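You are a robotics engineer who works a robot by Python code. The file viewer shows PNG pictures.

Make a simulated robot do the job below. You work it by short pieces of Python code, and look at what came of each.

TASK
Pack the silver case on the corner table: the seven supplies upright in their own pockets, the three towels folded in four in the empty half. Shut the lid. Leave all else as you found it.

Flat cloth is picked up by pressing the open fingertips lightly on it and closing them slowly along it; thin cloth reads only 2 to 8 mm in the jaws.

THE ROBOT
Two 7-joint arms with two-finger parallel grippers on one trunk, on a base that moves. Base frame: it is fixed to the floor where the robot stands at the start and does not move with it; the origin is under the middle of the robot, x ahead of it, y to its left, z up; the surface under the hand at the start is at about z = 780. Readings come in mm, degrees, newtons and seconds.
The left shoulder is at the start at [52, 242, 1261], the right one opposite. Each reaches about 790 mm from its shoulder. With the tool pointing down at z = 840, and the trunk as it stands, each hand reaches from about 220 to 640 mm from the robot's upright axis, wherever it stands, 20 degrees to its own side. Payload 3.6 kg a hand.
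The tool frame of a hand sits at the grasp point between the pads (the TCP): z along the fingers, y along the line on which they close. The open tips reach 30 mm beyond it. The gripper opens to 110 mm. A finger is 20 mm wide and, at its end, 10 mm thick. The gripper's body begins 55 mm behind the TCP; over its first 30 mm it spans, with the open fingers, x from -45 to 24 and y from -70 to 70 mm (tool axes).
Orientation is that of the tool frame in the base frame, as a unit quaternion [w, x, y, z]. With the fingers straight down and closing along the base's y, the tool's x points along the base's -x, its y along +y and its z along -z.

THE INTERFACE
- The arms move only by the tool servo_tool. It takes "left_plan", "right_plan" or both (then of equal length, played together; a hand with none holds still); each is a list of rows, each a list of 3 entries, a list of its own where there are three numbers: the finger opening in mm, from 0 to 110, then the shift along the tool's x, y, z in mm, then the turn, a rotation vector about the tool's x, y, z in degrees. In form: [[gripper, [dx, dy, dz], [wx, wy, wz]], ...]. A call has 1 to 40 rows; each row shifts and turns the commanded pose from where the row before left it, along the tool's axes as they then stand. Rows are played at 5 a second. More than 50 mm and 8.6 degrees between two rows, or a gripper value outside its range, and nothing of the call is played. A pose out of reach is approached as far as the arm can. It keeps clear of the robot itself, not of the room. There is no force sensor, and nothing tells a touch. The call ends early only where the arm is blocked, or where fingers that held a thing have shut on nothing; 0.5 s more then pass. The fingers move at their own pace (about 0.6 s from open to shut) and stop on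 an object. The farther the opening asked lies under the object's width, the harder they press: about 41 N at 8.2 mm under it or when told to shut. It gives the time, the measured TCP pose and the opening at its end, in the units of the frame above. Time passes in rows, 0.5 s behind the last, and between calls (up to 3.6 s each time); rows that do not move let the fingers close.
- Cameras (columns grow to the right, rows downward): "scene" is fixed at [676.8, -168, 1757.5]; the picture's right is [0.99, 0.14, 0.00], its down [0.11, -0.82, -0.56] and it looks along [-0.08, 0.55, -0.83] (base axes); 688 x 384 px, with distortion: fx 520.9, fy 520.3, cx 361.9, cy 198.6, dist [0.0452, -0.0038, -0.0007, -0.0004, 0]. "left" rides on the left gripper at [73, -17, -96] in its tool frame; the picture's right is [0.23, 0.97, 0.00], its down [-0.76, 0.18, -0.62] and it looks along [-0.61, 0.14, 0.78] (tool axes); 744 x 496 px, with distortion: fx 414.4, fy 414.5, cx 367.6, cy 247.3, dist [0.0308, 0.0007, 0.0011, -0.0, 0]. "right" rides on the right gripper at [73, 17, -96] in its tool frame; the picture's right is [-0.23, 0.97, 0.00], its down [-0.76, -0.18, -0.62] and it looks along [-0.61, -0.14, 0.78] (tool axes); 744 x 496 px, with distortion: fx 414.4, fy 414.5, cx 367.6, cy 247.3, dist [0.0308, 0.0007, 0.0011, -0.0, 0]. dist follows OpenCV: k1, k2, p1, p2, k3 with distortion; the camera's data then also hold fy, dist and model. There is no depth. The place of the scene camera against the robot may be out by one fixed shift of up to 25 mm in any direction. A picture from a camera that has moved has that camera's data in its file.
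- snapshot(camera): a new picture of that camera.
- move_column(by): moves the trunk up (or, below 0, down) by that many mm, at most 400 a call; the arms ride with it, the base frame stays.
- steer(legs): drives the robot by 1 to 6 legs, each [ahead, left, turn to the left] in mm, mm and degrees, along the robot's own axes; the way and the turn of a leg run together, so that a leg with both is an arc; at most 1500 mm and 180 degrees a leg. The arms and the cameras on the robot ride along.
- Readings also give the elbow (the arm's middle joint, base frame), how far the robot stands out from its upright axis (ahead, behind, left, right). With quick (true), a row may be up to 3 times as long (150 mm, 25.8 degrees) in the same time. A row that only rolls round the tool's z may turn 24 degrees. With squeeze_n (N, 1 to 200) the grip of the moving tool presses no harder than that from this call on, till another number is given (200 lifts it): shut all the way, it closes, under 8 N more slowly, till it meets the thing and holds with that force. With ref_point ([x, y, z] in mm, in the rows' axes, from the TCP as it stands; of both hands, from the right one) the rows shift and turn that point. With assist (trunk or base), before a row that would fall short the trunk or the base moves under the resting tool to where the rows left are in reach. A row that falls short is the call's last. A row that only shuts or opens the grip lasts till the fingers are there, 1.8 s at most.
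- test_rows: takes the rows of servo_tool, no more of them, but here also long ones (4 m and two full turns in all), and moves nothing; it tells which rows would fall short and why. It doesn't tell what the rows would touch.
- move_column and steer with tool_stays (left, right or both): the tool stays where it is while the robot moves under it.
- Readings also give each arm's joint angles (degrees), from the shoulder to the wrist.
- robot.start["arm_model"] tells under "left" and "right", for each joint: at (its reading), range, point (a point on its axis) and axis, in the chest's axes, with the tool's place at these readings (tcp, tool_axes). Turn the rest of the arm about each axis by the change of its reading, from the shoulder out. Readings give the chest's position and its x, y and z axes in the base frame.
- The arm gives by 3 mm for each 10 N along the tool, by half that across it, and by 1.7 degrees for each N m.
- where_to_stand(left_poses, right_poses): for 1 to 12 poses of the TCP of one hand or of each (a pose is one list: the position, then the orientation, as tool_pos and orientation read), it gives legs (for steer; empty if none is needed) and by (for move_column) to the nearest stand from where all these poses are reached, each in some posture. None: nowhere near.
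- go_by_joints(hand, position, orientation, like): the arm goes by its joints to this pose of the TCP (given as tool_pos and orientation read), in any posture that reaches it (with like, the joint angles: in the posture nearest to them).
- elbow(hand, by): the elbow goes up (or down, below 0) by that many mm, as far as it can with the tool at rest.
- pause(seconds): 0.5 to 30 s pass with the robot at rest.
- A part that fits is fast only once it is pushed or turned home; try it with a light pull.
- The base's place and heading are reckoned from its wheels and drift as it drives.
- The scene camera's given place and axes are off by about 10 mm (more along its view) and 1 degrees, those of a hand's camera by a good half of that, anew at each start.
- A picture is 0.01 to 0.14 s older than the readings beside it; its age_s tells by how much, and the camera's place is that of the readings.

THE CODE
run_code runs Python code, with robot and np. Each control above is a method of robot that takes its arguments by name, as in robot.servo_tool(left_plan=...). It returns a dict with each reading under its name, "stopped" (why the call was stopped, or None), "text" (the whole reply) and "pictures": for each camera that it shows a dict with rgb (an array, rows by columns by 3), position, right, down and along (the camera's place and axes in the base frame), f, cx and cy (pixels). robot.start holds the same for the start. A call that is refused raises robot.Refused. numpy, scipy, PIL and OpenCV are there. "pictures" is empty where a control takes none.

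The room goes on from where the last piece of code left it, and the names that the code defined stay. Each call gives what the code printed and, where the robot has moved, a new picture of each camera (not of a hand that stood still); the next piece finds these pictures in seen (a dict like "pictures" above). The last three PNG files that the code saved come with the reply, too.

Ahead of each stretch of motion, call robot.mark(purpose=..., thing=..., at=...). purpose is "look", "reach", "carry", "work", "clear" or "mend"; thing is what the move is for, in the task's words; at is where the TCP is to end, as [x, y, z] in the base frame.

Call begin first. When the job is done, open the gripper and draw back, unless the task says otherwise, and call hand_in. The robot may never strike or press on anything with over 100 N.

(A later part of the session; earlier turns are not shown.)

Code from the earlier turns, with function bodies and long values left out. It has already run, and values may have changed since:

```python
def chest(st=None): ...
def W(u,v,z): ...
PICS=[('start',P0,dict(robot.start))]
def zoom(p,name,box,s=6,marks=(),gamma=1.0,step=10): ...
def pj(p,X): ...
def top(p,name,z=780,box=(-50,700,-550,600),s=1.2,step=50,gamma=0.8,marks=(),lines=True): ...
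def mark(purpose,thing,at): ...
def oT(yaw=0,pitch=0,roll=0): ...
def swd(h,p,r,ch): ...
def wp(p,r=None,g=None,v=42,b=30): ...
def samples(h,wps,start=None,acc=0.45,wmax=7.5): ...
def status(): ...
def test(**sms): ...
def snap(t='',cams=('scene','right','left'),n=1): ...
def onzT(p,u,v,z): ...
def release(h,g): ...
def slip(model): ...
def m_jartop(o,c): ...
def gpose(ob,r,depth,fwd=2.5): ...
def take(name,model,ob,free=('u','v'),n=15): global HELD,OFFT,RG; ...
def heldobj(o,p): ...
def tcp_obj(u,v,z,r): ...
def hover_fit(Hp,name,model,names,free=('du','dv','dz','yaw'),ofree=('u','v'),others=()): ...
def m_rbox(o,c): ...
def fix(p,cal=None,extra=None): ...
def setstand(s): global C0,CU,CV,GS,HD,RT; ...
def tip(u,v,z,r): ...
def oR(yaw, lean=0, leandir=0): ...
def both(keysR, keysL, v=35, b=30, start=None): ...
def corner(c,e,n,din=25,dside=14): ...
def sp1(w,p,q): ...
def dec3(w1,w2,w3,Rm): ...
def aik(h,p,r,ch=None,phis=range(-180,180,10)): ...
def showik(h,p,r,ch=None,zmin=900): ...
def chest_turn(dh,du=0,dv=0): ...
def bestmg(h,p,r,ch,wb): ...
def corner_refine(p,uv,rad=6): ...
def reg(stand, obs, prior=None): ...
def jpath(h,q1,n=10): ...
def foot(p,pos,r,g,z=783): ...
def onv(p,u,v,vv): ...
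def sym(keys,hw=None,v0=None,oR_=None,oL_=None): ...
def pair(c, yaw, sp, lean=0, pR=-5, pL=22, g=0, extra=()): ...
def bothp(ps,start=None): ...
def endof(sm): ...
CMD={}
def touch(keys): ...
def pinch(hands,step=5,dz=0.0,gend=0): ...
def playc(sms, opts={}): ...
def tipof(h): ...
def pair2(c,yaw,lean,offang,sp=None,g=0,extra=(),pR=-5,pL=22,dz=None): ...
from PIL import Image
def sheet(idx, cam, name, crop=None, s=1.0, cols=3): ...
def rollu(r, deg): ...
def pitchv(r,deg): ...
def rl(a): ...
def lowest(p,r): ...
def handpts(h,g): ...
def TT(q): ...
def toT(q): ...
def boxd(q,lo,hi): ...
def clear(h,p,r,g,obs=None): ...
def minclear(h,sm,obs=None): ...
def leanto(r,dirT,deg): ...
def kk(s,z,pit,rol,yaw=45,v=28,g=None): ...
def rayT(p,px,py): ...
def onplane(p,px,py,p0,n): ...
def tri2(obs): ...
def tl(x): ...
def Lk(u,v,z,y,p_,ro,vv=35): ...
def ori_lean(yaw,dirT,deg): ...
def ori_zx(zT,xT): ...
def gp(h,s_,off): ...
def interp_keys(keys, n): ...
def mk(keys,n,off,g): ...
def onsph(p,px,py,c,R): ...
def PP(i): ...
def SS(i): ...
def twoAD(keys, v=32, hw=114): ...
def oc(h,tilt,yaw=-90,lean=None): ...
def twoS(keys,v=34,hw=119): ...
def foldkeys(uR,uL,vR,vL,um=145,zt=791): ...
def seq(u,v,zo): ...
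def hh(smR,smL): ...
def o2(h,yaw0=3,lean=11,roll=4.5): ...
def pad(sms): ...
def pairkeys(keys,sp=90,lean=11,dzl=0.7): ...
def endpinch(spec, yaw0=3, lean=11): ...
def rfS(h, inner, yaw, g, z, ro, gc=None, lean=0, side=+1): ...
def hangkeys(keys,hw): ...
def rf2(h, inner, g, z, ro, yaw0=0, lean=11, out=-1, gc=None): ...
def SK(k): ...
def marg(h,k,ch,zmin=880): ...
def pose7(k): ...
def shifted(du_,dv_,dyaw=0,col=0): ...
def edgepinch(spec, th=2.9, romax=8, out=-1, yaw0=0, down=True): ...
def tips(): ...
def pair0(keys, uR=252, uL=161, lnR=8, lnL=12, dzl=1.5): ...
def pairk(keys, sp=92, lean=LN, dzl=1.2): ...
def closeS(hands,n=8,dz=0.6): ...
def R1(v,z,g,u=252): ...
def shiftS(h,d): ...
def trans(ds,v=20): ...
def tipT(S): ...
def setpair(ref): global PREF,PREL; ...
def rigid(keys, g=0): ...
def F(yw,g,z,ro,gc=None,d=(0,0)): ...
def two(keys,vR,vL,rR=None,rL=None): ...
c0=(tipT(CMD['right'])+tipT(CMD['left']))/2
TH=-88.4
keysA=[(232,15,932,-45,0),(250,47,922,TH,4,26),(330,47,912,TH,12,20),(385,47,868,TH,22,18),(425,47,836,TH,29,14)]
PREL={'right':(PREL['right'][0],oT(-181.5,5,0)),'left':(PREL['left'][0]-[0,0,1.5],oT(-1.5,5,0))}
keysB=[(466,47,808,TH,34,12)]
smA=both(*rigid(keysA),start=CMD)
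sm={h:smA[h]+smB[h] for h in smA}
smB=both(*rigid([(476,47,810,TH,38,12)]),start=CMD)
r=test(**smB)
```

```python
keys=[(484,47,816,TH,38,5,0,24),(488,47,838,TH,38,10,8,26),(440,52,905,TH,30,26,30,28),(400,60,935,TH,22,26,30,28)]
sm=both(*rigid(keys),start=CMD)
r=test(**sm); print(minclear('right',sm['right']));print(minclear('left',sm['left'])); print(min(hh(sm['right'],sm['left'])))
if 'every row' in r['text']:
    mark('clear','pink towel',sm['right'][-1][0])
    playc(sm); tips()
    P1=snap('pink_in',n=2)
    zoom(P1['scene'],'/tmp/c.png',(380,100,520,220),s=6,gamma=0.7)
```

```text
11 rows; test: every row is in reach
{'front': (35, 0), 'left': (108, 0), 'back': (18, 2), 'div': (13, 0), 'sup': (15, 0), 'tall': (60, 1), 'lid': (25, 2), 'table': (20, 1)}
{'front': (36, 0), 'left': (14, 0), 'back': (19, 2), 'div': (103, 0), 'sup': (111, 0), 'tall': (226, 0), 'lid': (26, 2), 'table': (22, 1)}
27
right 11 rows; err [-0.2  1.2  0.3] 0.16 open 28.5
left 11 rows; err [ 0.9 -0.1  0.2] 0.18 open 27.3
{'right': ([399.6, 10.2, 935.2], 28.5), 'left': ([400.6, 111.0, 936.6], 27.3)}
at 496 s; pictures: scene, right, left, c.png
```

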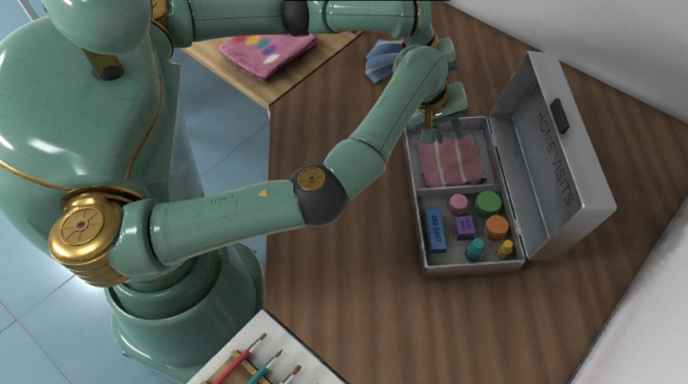

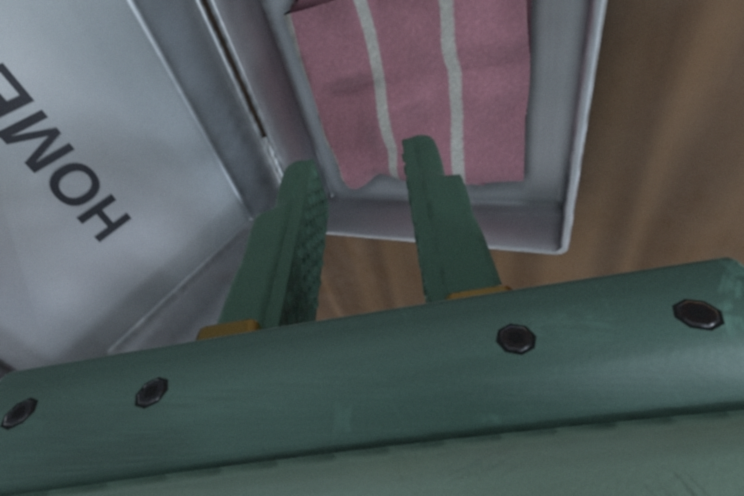

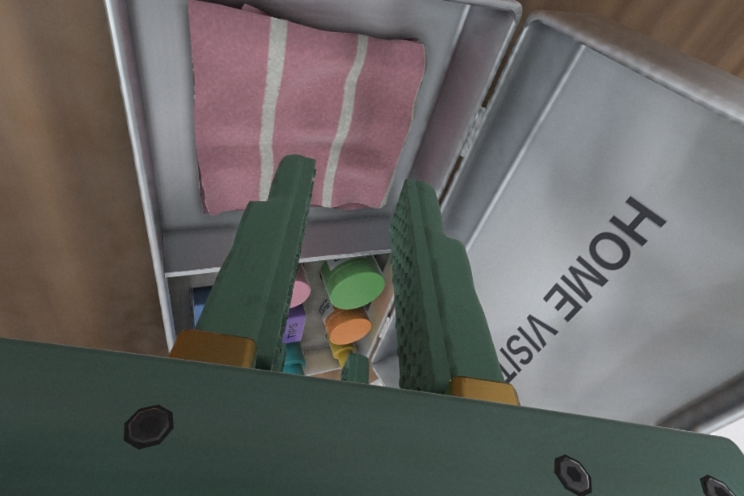

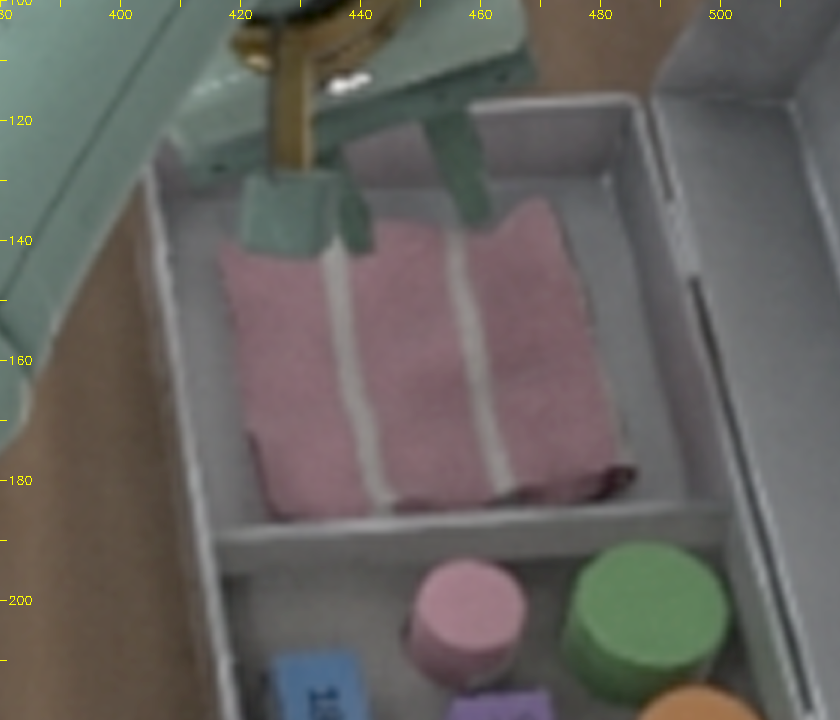

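```python
a=top(P1['left'],None,z=795,box=(320,540,-60,160),s=3,step=20); b=top(P1['right'],None,z=795,box=(320,540,-60,160),s=3,step=20)
Image.fromarray(np.hstack([a,b])).save('/tmp/a.png')
# best pictures of the blue towel
X=W(350,410,790); best=[]
for i,(t,PP_,s) in enumerate(PICS):
    for c,p in PP_.items():
        if c=='scene': continue
        try: q=pj(fix(p),X)[0]
        except Exception as e: continue
        d=np.linalg.norm(np.array(p['position'])-X)
        if 60<q[0]<690 and 30<q[1]<310 and (X-np.array(p['position']))@np.array(p['along'])>0: best.append((round(d),i,t,c,np.round(q)))
for b_ in sorted(best,key=lambda x:x[0])[:12]: print(b_)
ps=[x for x in PICS if x[0]=='laid5s'][0][1]['scene']
zoom(ps,'/tmp/b.png',(355,22,450,92),s=11,gamma=0.8)
top(ps,'/tmp/c.png',z=788,box=(220,490,280,550),s=3.4,step=20)
```

```text
(581, 1, 'steer', 'left', array([300., 292.]))
(587, 86, 'corner_hang3', 'left', array([490.,  98.]))
(587, 92, 'pre_c', 'left', array([490.,  98.]))
(588, 85, 'corner_hang3', 'left', array([490.,  97.]))
(588, 87, 'ch3', 'left', array([490.,  98.]))
(588, 88, 'ch3', 'left', array([490.,  98.]))
(588, 89, 'ch3', 'left', array([490.,  98.]))
(588, 90, 'ch3', 'left', array([490.,  98.]))
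(588, 91, 'ch3', 'left', array([490.,  98.]))
(588, 93, 'at_c', 'left', array([490.,  97.]))
(611, 132, 'strip_in', 'right', array([516., 259.]))
(611, 133, 'strip_in', 'right', array([516., 259.]))
at 496 s; pictures: a.png, b.png, c.png
```

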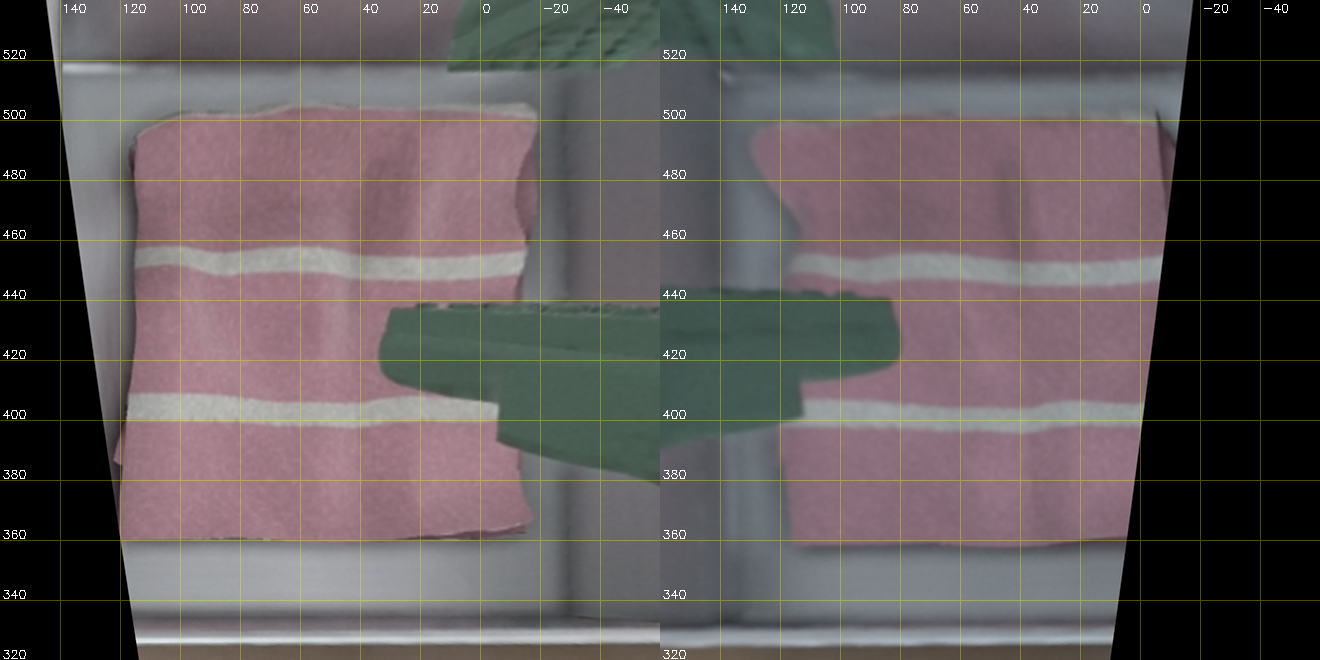

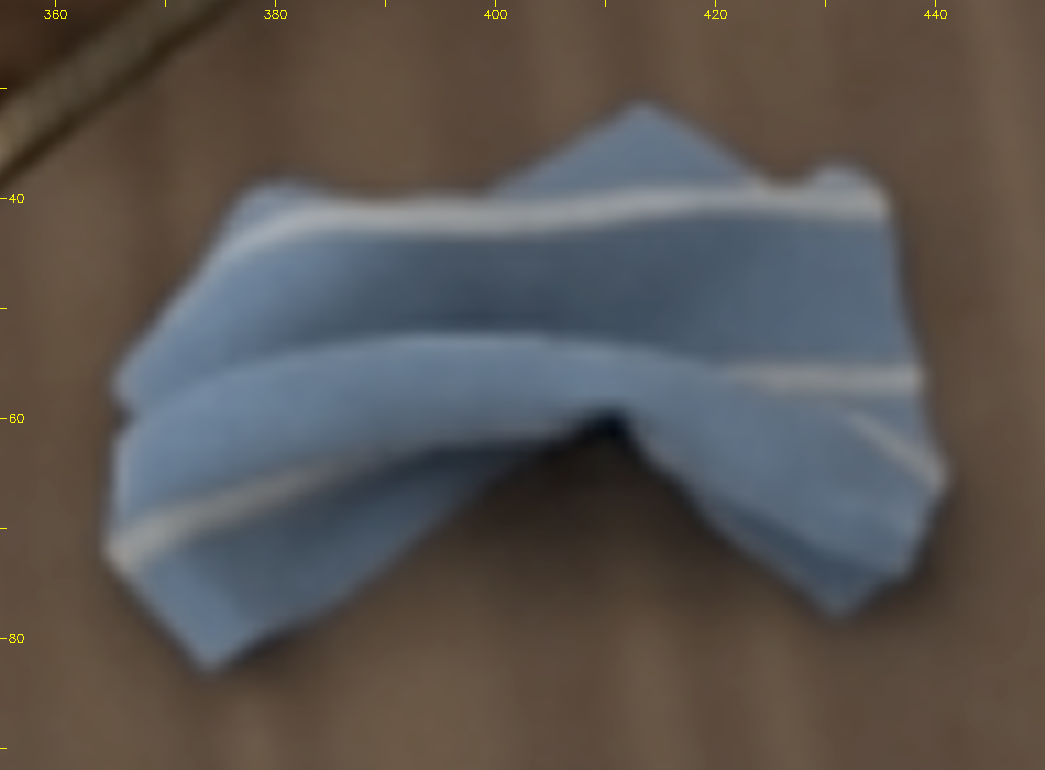

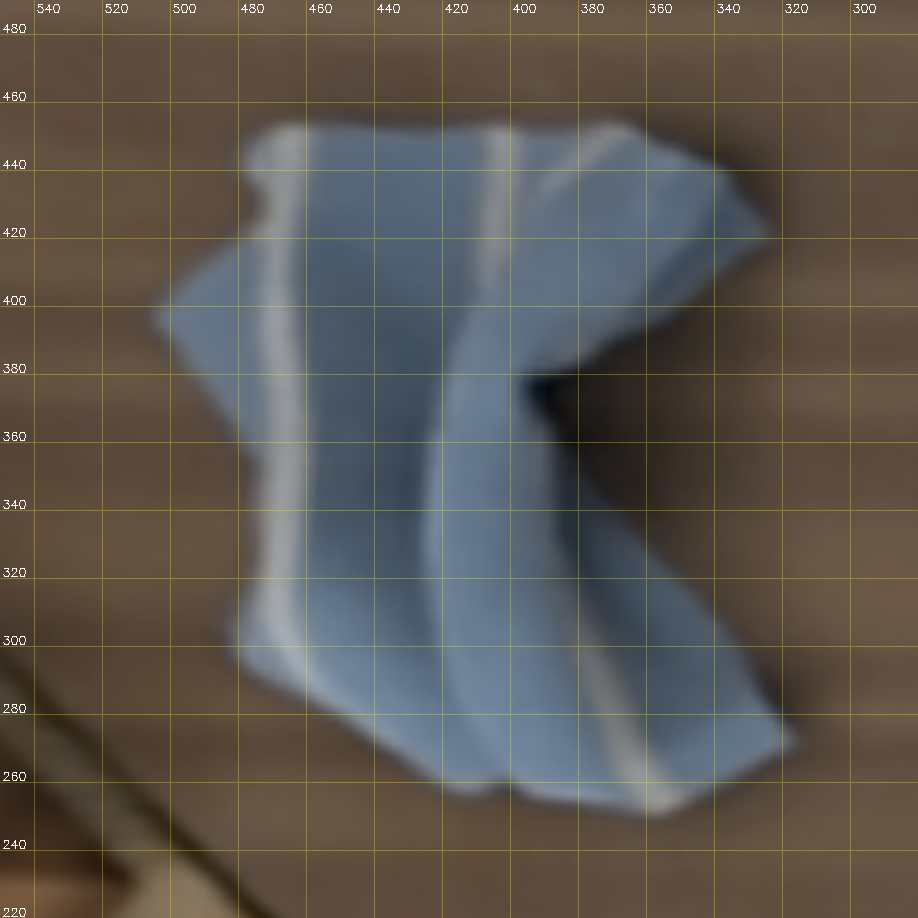

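```python
rB=oT(38,0,0)
sL=samples('left',[wp(tip(330,200,935,oT(-35,0,0)),oT(-35,0,0),30,v=35,b=40),wp(tip(278,318,895,rB),rB,32,v=35)],start=CMD['left'])
rW=oT(-262,0,0)
sR=samples('right',[wp(tip(230,-60,950,rW),rW,30,v=20)],start=CMD['right'])
sm=pad({'right':sR,'left':sL}); r=test(**sm); print(hh(sm['right'],sm['left'])); print(minclear('left',sm['left']))
if 'every row' in r['text'] and min(hh(sm['right'],sm['left']))>18:
    mark('reach','blue towel',tip(283,326,783,rB))
    playc(sm); status()
    P1=snap('blue_look',n=3)
    top(P1['left'],'/tmp/c.png',z=788,box=(220,490,280,550),s=3.4,step=20)
```

```text
20 rows; test: every row is in reach
[33, 41, 49, 59, 68, 79, 90, 103, 122, 139, 153, 169, 183, 194, 204, 214, 227, 235, 237, 238]
{'front': (101, 3), 'left': (99, 2), 'back': (150, 0), 'div': (179, 0), 'sup': (182, 0), 'tall': (280, 0), 'lid': (133, 0), 'table': (114, 19)}
right 20 rows; err [-0.1  0.4  0. ] 0.35 open 28.5
left 20 rows; err [-0.1 -0.1  0. ] 0.37 open 30.4
right [229.9 -59.6 980. ] yaw/pitch/roll [98.  -0.3 -0.2] open 28.5 q [ 114.   16.  -89.   91. -118.  115.  120.] elb [ 133. -332. 1148.]
left [277.9 317.9 925. ] yaw/pitch/roll [38.1 -0.1 -0.3] open 30.4 q [ 102.   53.  -82.   86.  128. -118.  108.] elb [  16.  440. 1087.]
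chest [-198.2  -40.1 1095.9] t 500.6
at 501 s; pictures: scene, right, left, c.png
```

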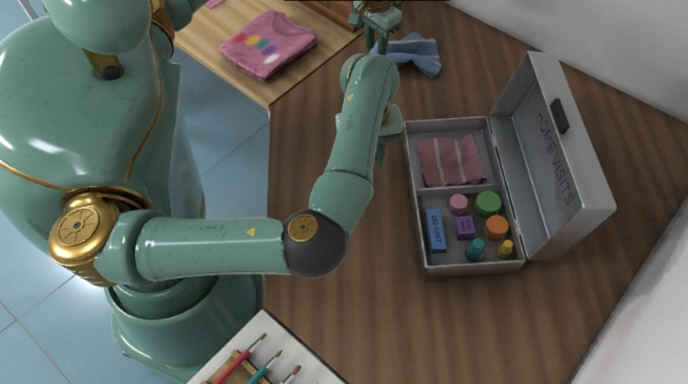

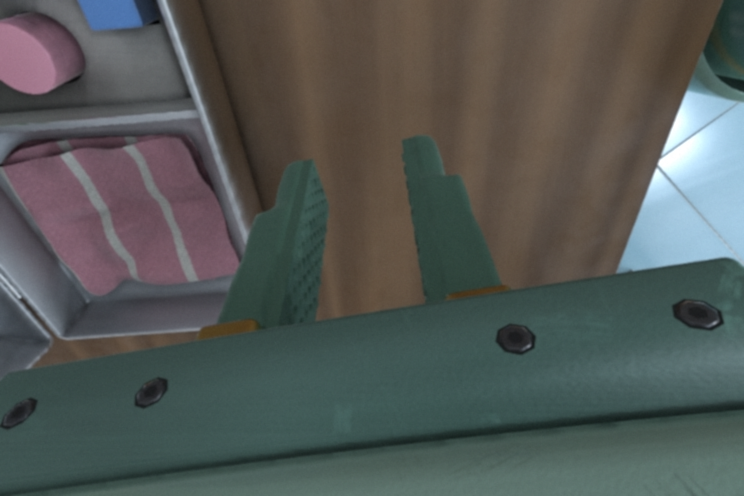

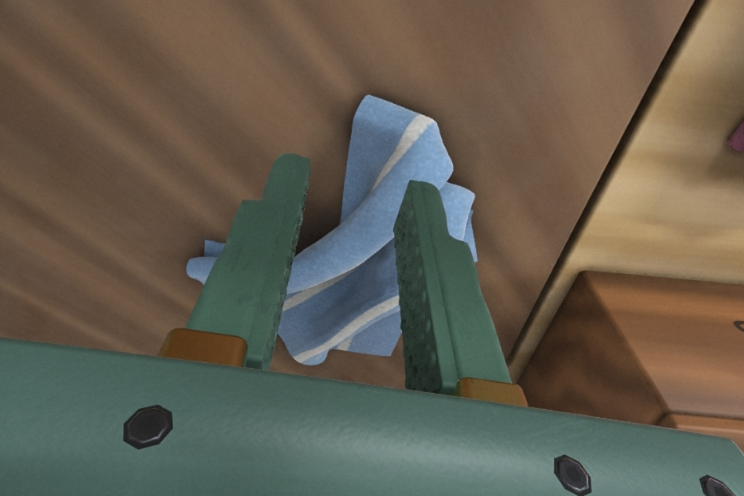

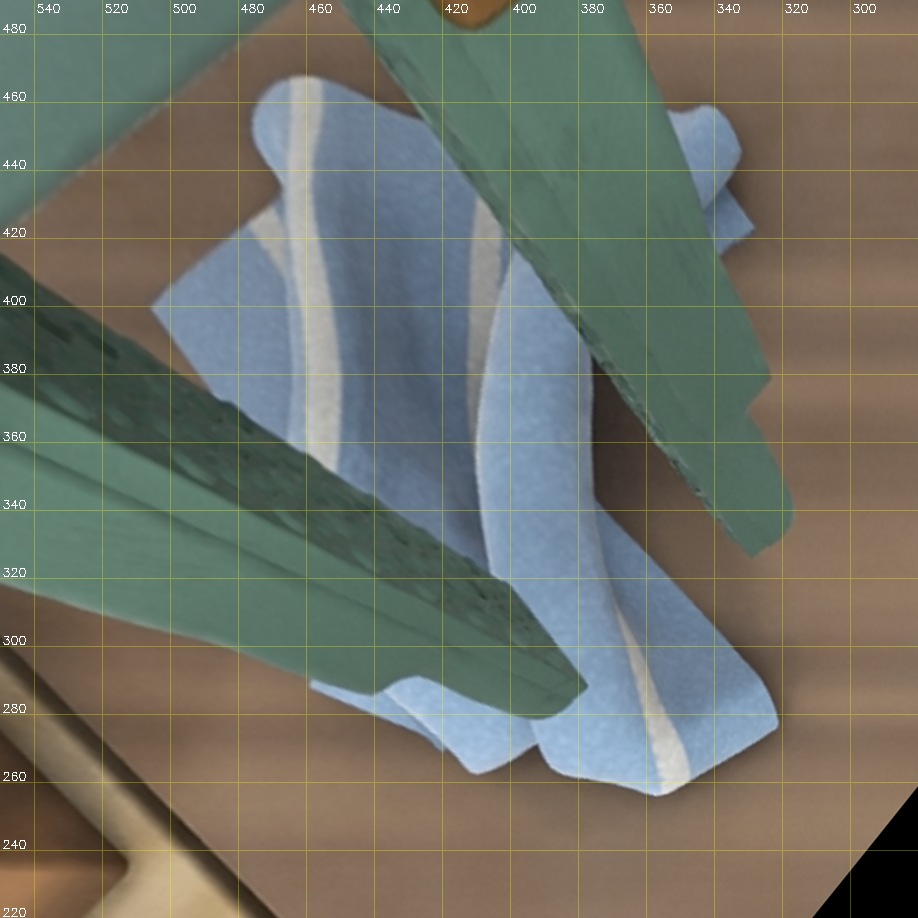

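```python
zoom(P1['left'],'/tmp/a.png',(170,70,500,380),s=3.2,gamma=0.8)
pl=P1['left']
for nm,a,b in (('corner',(367,95),(373.8,83.5)),('stripe end',(423,117),(365,73)),('bl2',(392,357),(413,31)),('bl4',(205,240),(431,78.5)),('stripe far',(305,360),(435,41))):
    print(nm,tri2([(pl,*a),(ps,*b)]),onzT(pl,*a,783),onzT(ps,*b,783))
i=[k for k,x in enumerate(PICS) if x[0]=='mid2_hang'][0]
zoom(PICS[i][1]['left'],'/tmp/b.png',(610,240,744,400),s=6,gamma=0.8)
zoom(PICS[86][1]['left'],'/tmp/c.png',(400,20,600,190),s=5,gamma=0.8)
```

```text
corner (array([275.2, 322.8, 780.5]), [3.1, 3.1]) [277.8 322.8 783. ] [271.9 319.3 783. ]
stripe end (array([255. , 347. , 795.1]), [4.1, 4.1]) [260.8 352.  783. ] [252.  358.5 783. ]
bl2 (array([395.6, 502.8, 792. ]), [0.8, 0.8]) [403.  513.7 783. ] [397.4 512.3 783. ]
bl4 (array([423.4, 328. , 784.8]), [2.4, 2.4]) [427.7 330.1 783. ] [422.1 327.1 783. ]
stripe far (array([449.4, 454.1, 797.5]), [1.9, 1.9]) [466.2 469.3 783. ] [452.8 467.8 783. ]
at 501 s; pictures: a.png, b.png, c.png
```

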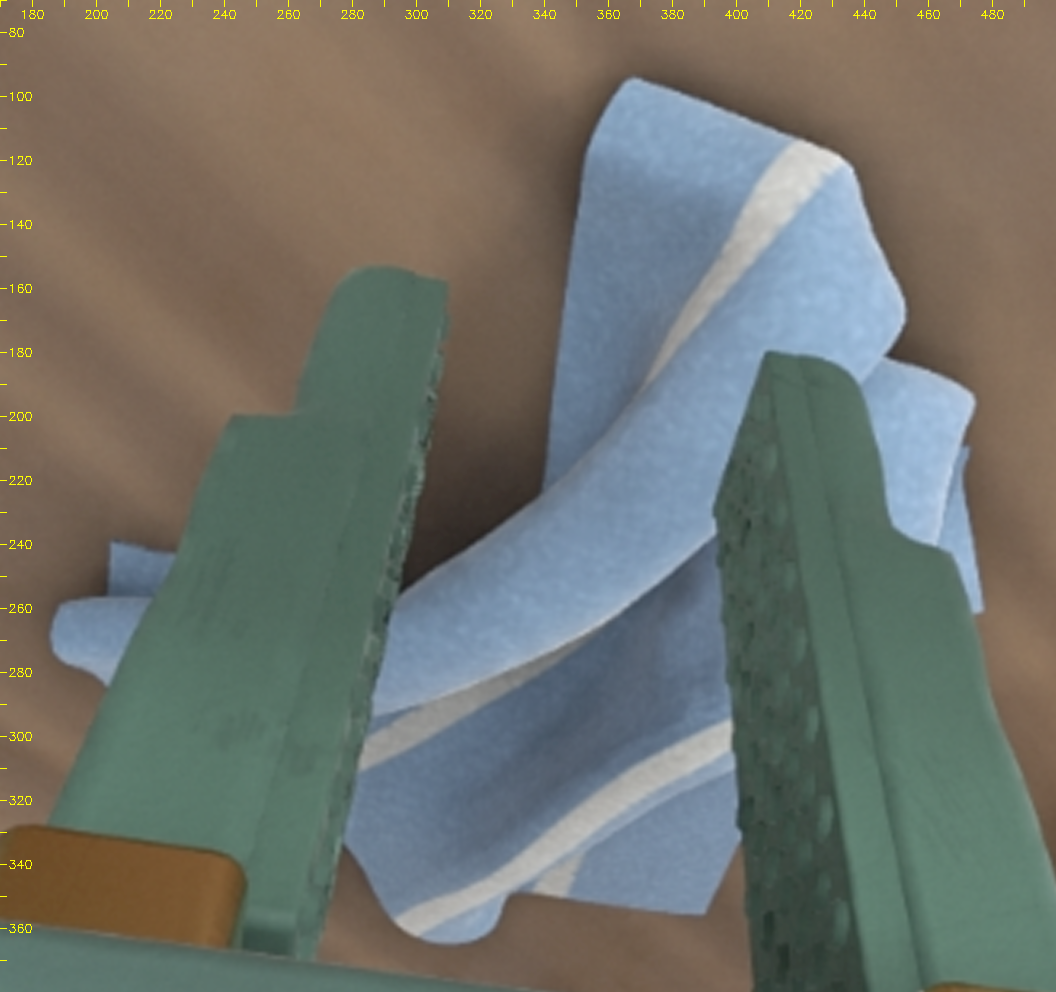

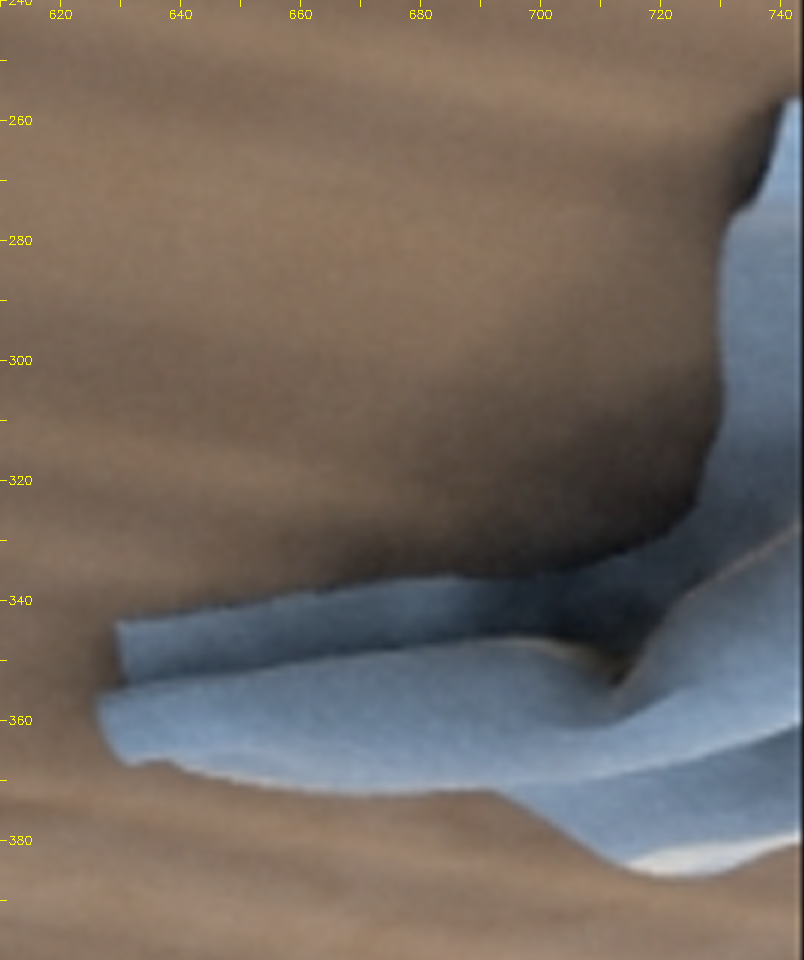

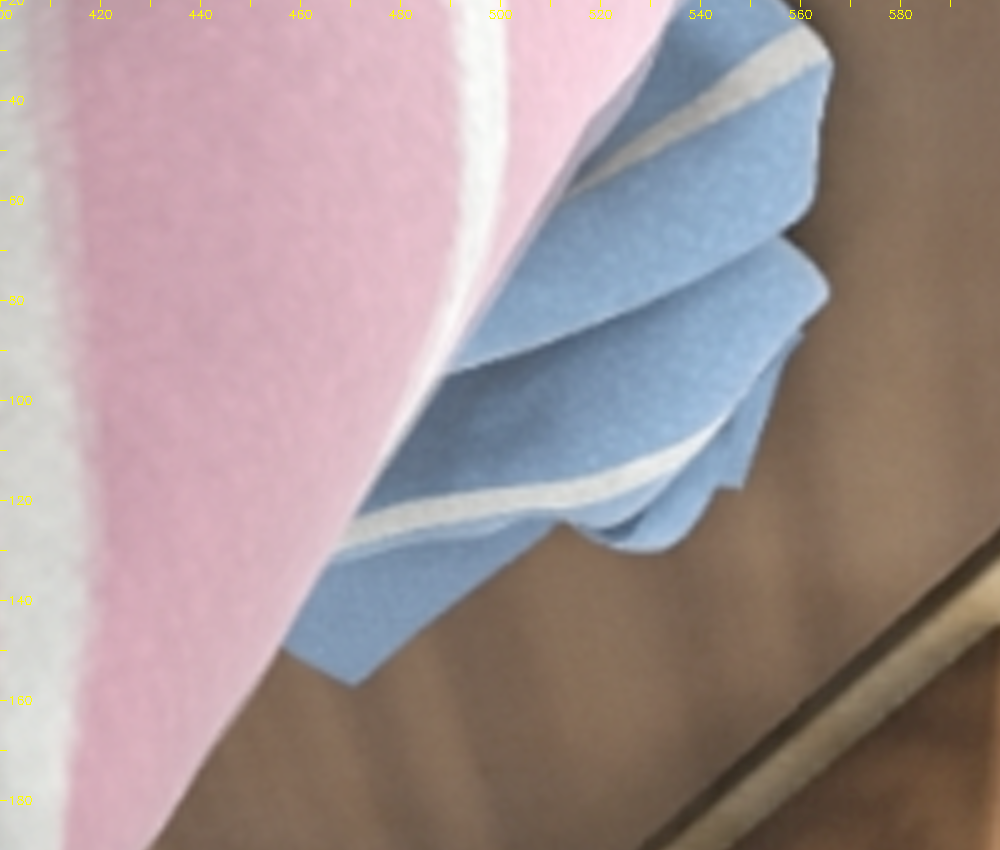

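```python
pp=PICS[i][1]['left']
pts=np.array([onzT(pp,*q,783) for q in ((741,256),(737,272),(731,277),(730,305),(726,323),(715,331),(700,336),(680,336),(630,343))]); print(pts[:,:2].round(), np.linalg.norm(np.diff(pts,axis=0),axis=1).sum())
pts=np.array([onzT(pl,*q,783) for q in ((367,95),(355,112),(351,135),(346,175),(340,222),(225,243),(205,240))]); print(pts[:,:2].round())
top(pp,'/tmp/a.png',z=783,box=(220,490,280,550),s=3.4,step=20)
for k in (132,): zoom(PICS[k][1]['right'],'/tmp/b.png',(430,190,610,320),s=5,gamma=0.8)
zoom(PICS[1][1]['left'],'/tmp/c.png',(210,210,400,360),s=5,gamma=0.8)
```

```text
[[280. 323.]
 [298. 337.]
 [305. 338.]
 [341. 370.]
 [368. 390.]
 [383. 392.]
 [395. 385.]
 [401. 367.]
 [428. 328.]] 207.11410435449866
[[278. 323.]
 [289. 326.]
 [299. 335.]
 [318. 353.]
 [344. 377.]
 [419. 340.]
 [428. 330.]]
at 501 s; pictures: a.png, b.png, c.png
```

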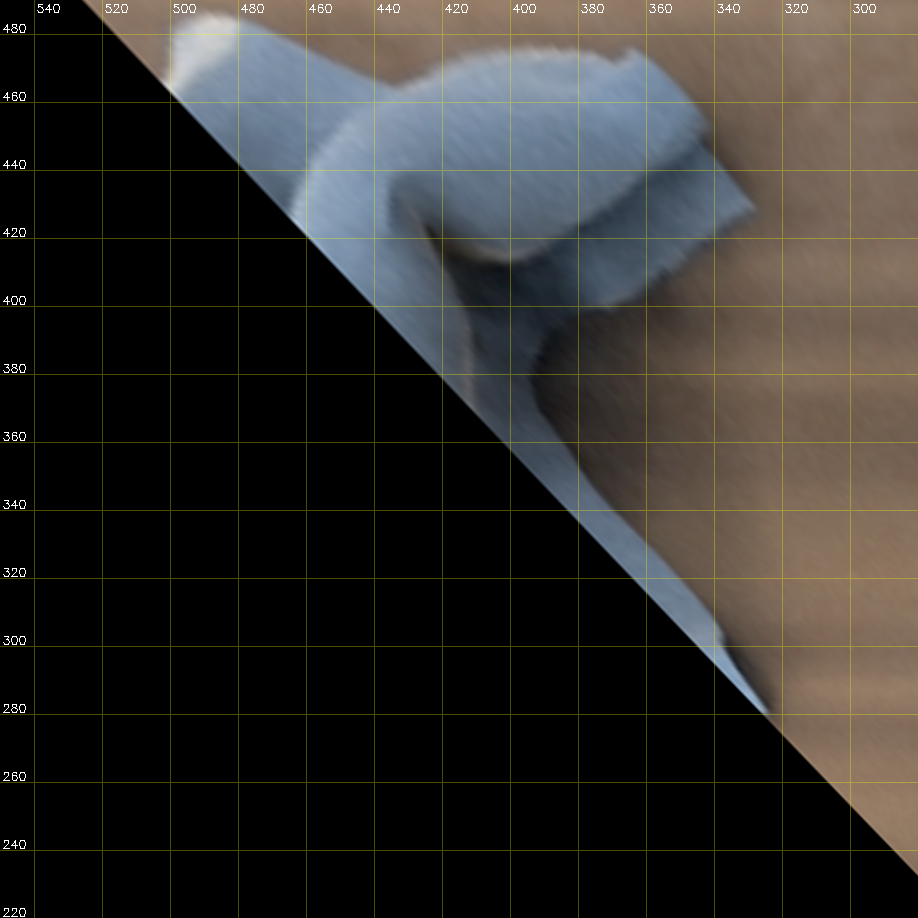

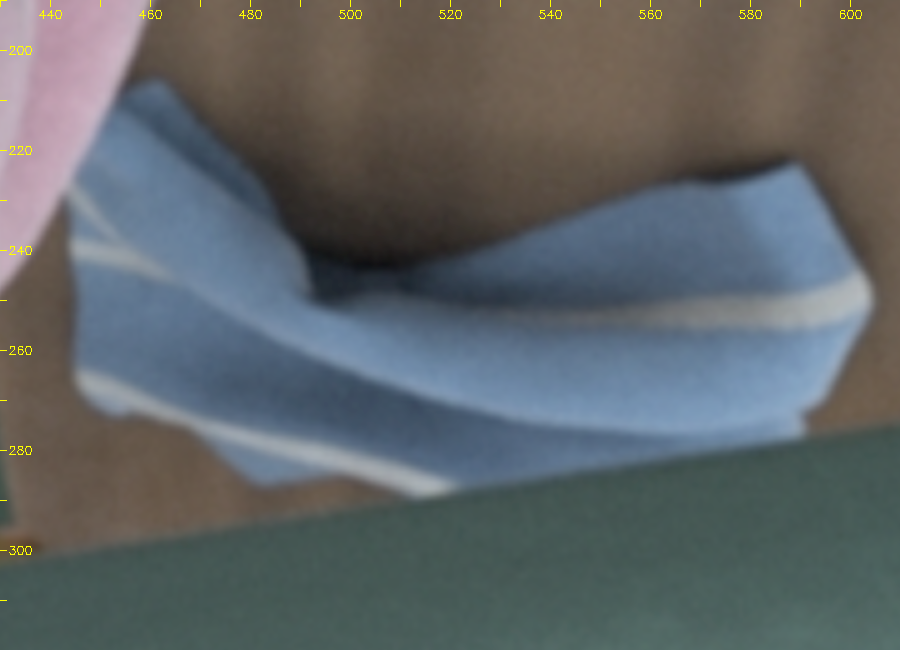

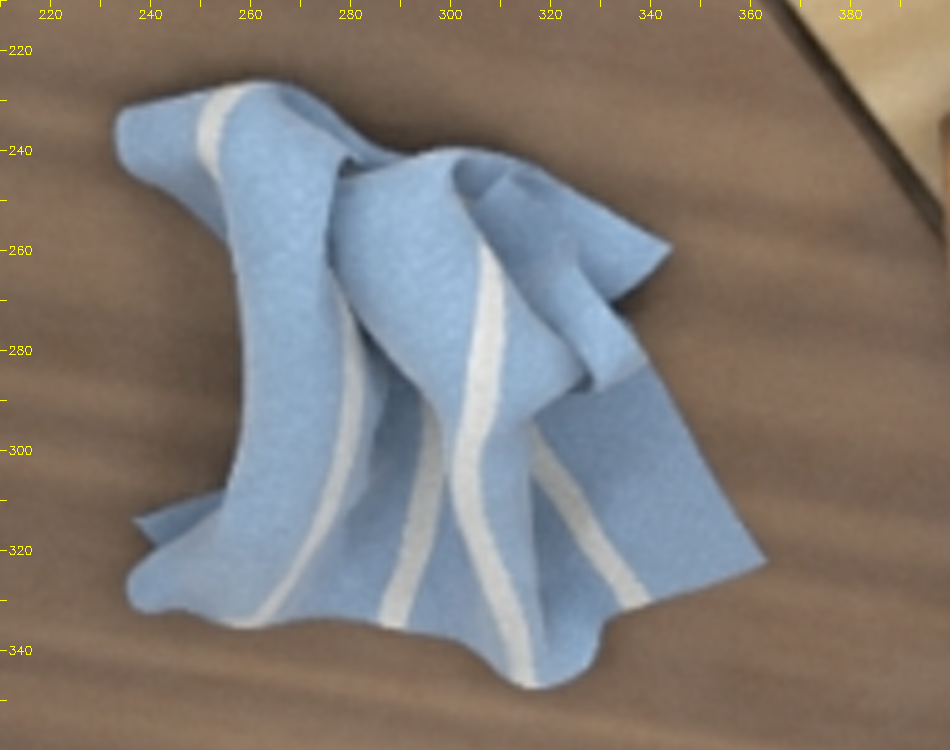

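```python
innerL=np.array([282.5,346.5])
def FL(g,z,ro,gc=None,d=(0,0),yw=38): return rfS('left',innerL+np.array(d),yw,g,z,ro,gc=gc,side=+1)
print(tipT(FL(29,783,0)))
sm={'left':samples('left',[wp(FL(29,800,2.5)[0],FL(29,800,2.5)[1],29,v=30,b=0)],start=CMD['left'])+[FL(29,z,2.5) for z in (791,785,781.2)]}
r=test(**sm)
playc(sm); tips()
P1=snap('press_bl1',cams=('left',),n=2)
zoom(P1['left'],'/tmp/a.png',(250,90,490,300),s=4,gamma=0.8)
```

```text
[291.4 335.1 783. ]
8 rows; test: every row is in reach
left 8 rows; err [ 0.4 -0.7  4.1] 0.32 open 30.4
{'right': ([229.1, -60.2, 950.6], 28.5), 'left': ([291.9, 334.3, 785.3], 30.4)}
at 503 s; pictures: scene, left, a.png
```

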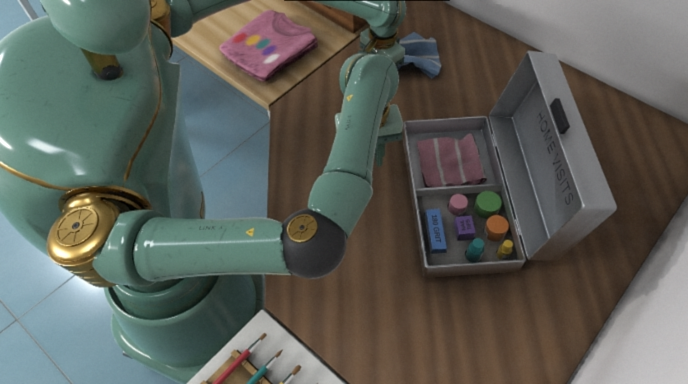

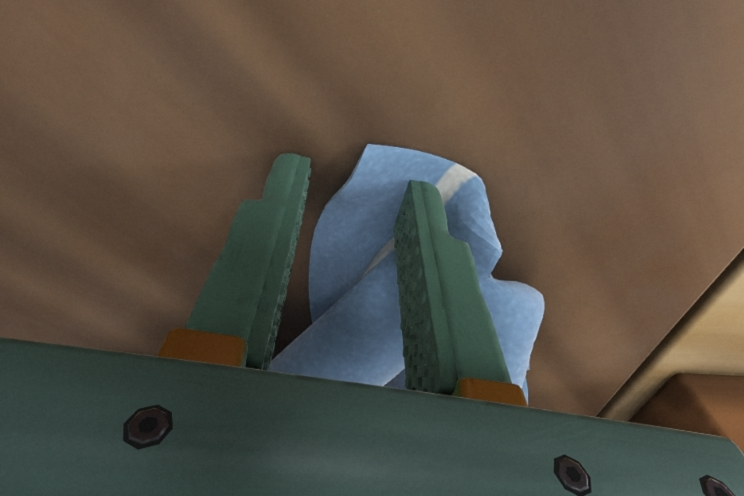

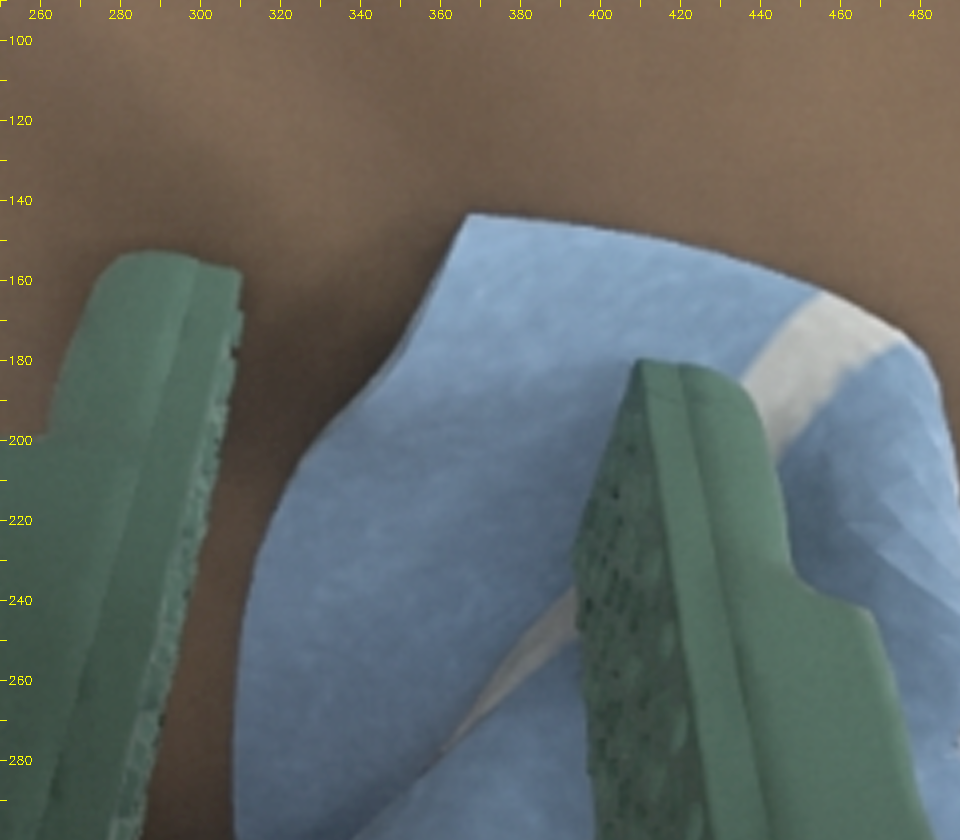

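```python
sm={'left':[FL(g,782.4,ro) for g,ro in((25,3.5),(20,4.5),(16,5),(12,5))]}
mark('work','blue towel',sm['left'][-1][0])
playc(sm); tips()
P1=snap('sweep_bl1',cams=('left',),n=2)
zoom(P1['left'],'/tmp/a.png',(270,100,460,290),s=4.5,gamma=0.8)
```

```text
left 4 rows; err [ 1.6 -2.1  3.1] 0.26 open 11.3
{'right': ([229.4, -60.5, 950.3], 28.5), 'left': ([287.8, 339.6, 785.5], 11.3)}
at 504 s; pictures: scene, left, a.png
```

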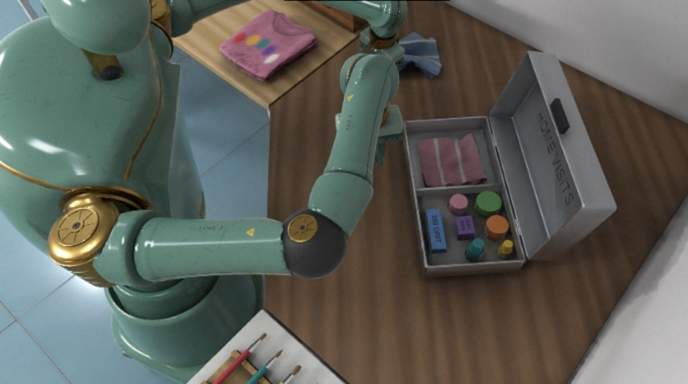

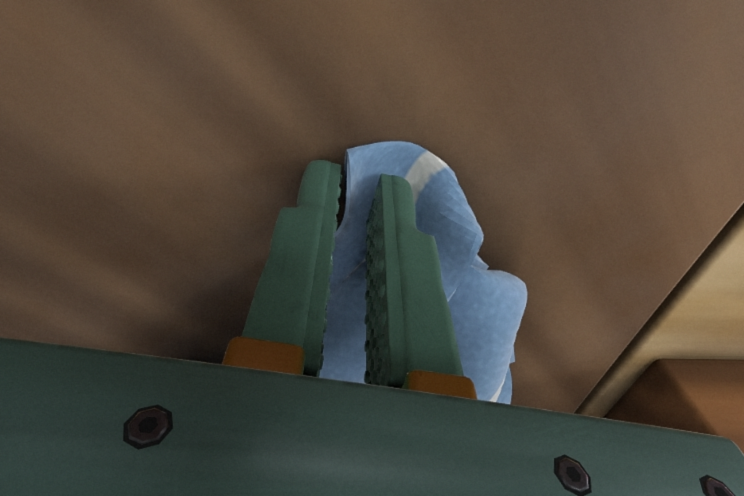

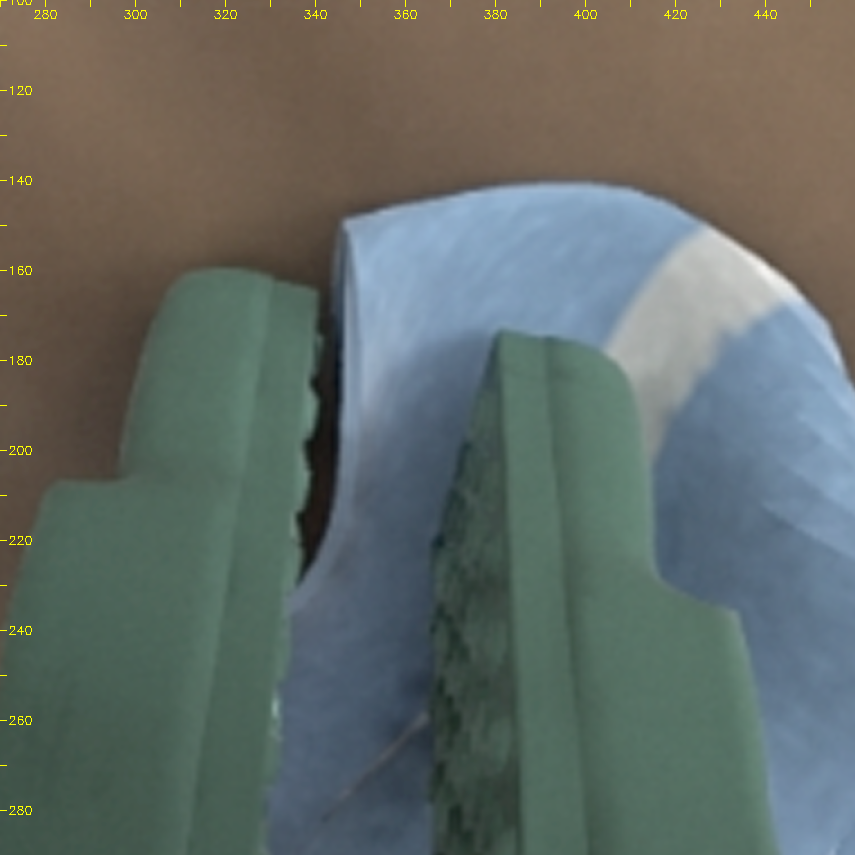

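```python
sm={'left':[FL(7,783.6,3,gc=0),FL(4,784.6,1,gc=0),FL(4,785,0,gc=0),FL(4,785,0,gc=0)]}
playc(sm); tips()
rLl=leanto(oT(-90),[-0.5,0.87,0],15)
sL=samples('left',[wp(tip(283,340,830,rB),rB,0,v=20,b=25),wp(tip(250,300,960,oT(0)),oT(0),0,v=35,b=60),wp(tip(185,140,1060,oT(-60)),oT(-60),0,v=35,b=60),wp(tip(178,-75,1070,rLl),rLl,0,v=30)],start=CMD['left'])
rW=oT(-200,0,0)
sR=samples('right',[wp(tip(190,-300,960,rW),rW,30,v=28)],start=CMD['right'])
sm=pad({'right':sR,'left':sL}); r=test(**sm); print(hh(sm['right'],sm['left'])); print(minclear('left',sm['left']))
```

```text
left 4 rows; err [ 0.7 -1.   1.2] 0.17 open 2.3
{'right': ([229.6, -60.1, 950.4], 28.5), 'left': ([284.4, 343.9, 786.2], 2.3)}
24 rows; test: every row is in reach
[279, 285, 298, 318, 341, 357, 373, 389, 404, 405, 388, 363, 341, 322, 305, 289, 271, 249, 228, 207, 186, 164, 143, 134]
{'front': (140, 0), 'left': (140, 0), 'back': (238, 0), 'div': (282, 21), 'sup': (279, 22), 'tall': (320, 23), 'lid': (243, 0), 'table': (14, 0)}
at 505 s; pictures: scene, left
```

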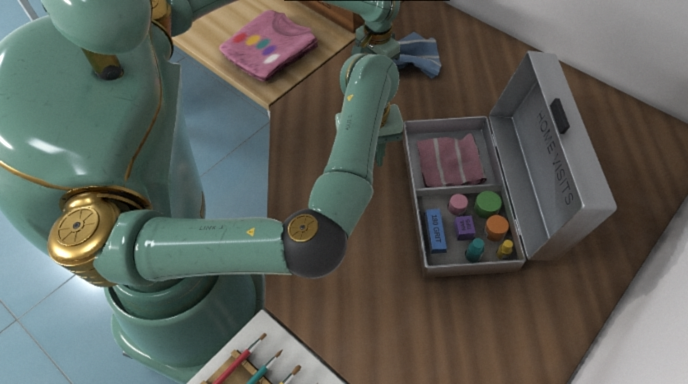

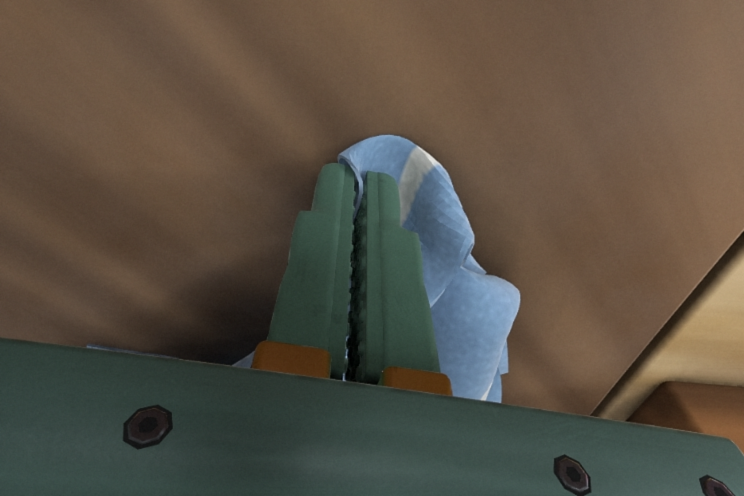

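```python
rW=oT(-268,0,0)
sR=samples('right',[wp(tip(185,-290,950,rW),rW,30,v=22)],start=CMD['right'])
sm=pad({'right':sR,'left':sL}); r=test(**sm); print(min(hh(sm['right'],sm['left'])))
if 'every row' in r['text']:
    mark('carry','blue towel',sL[-1][0])
    playc(sm); tips()
    P1=snap('blue_hang',n=1)
    zoom(P1['scene'],'/tmp/a.png',(270,90,420,250),s=5,gamma=0.8)
```

```text
24 rows; test: every row is in reach
146
right 24 rows; err [-0.5  0.3 -0.5] 0.17 open 28.5
left 24 rows; err [ 1.9 -0.7  0.3] 0.24 open 2.0
{'right': ([184.5, -289.7, 949.5], 28.5), 'left': ([179.8, -75.7, 1070.3], 2.0)}
at 510 s; pictures: scene, right, left, a.png
```

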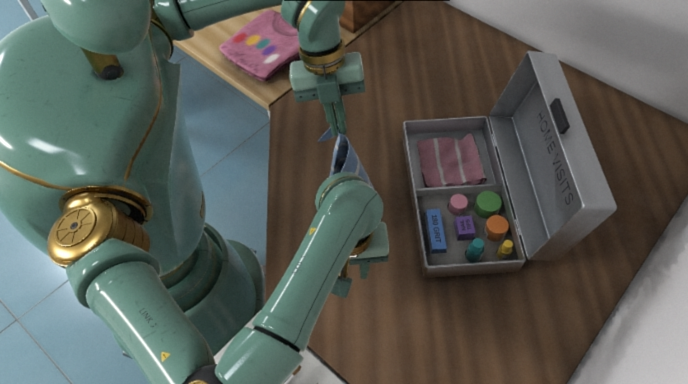

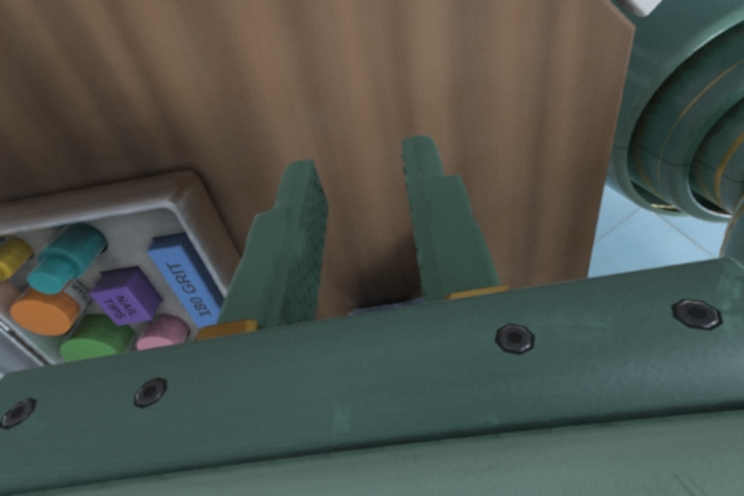

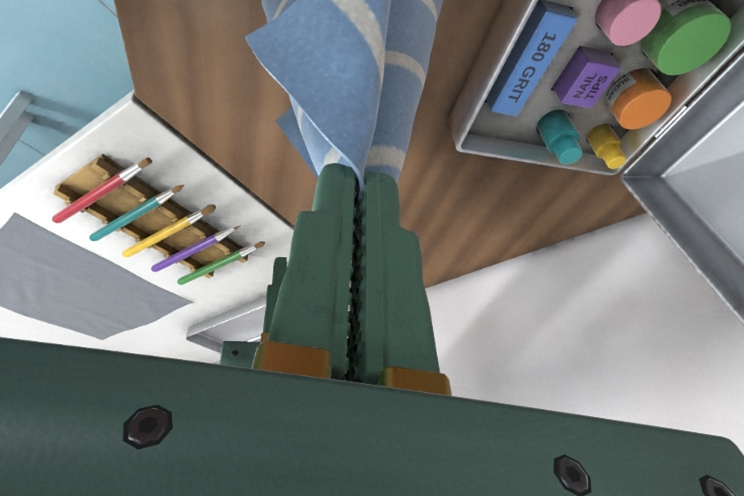

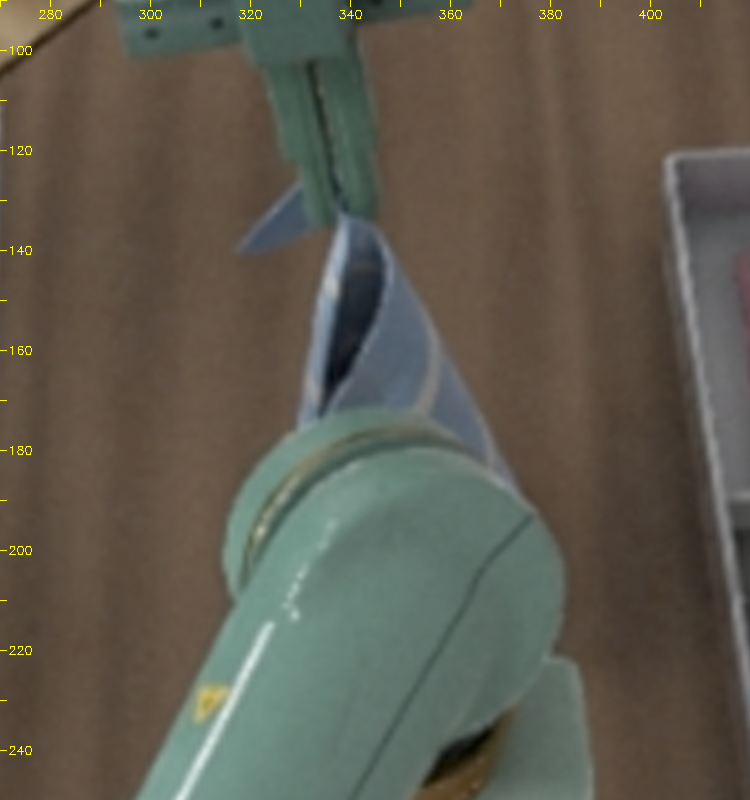

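```python
zoom(P1['left'],'/tmp/a.png',(230,0,460,220),s=4.5,gamma=0.8)
print(tri2([(P1['left'],247,38),(P1['scene'],317.5,140.5)]))
print([onzT(P1['left'],276,120,z) for z in (783,820,850,900)])
```

```text
(array([ 136.5,  -55.1, 1024. ]), [3.4, 3.4])
[array([ 148.2, -259.7,  783. ]), array([ 148.7, -233. ,  820. ]), array([ 149.1, -211.3,  850. ]), array([ 149.8, -175.1,  900. ])]
at 510 s; pictures: a.png
```

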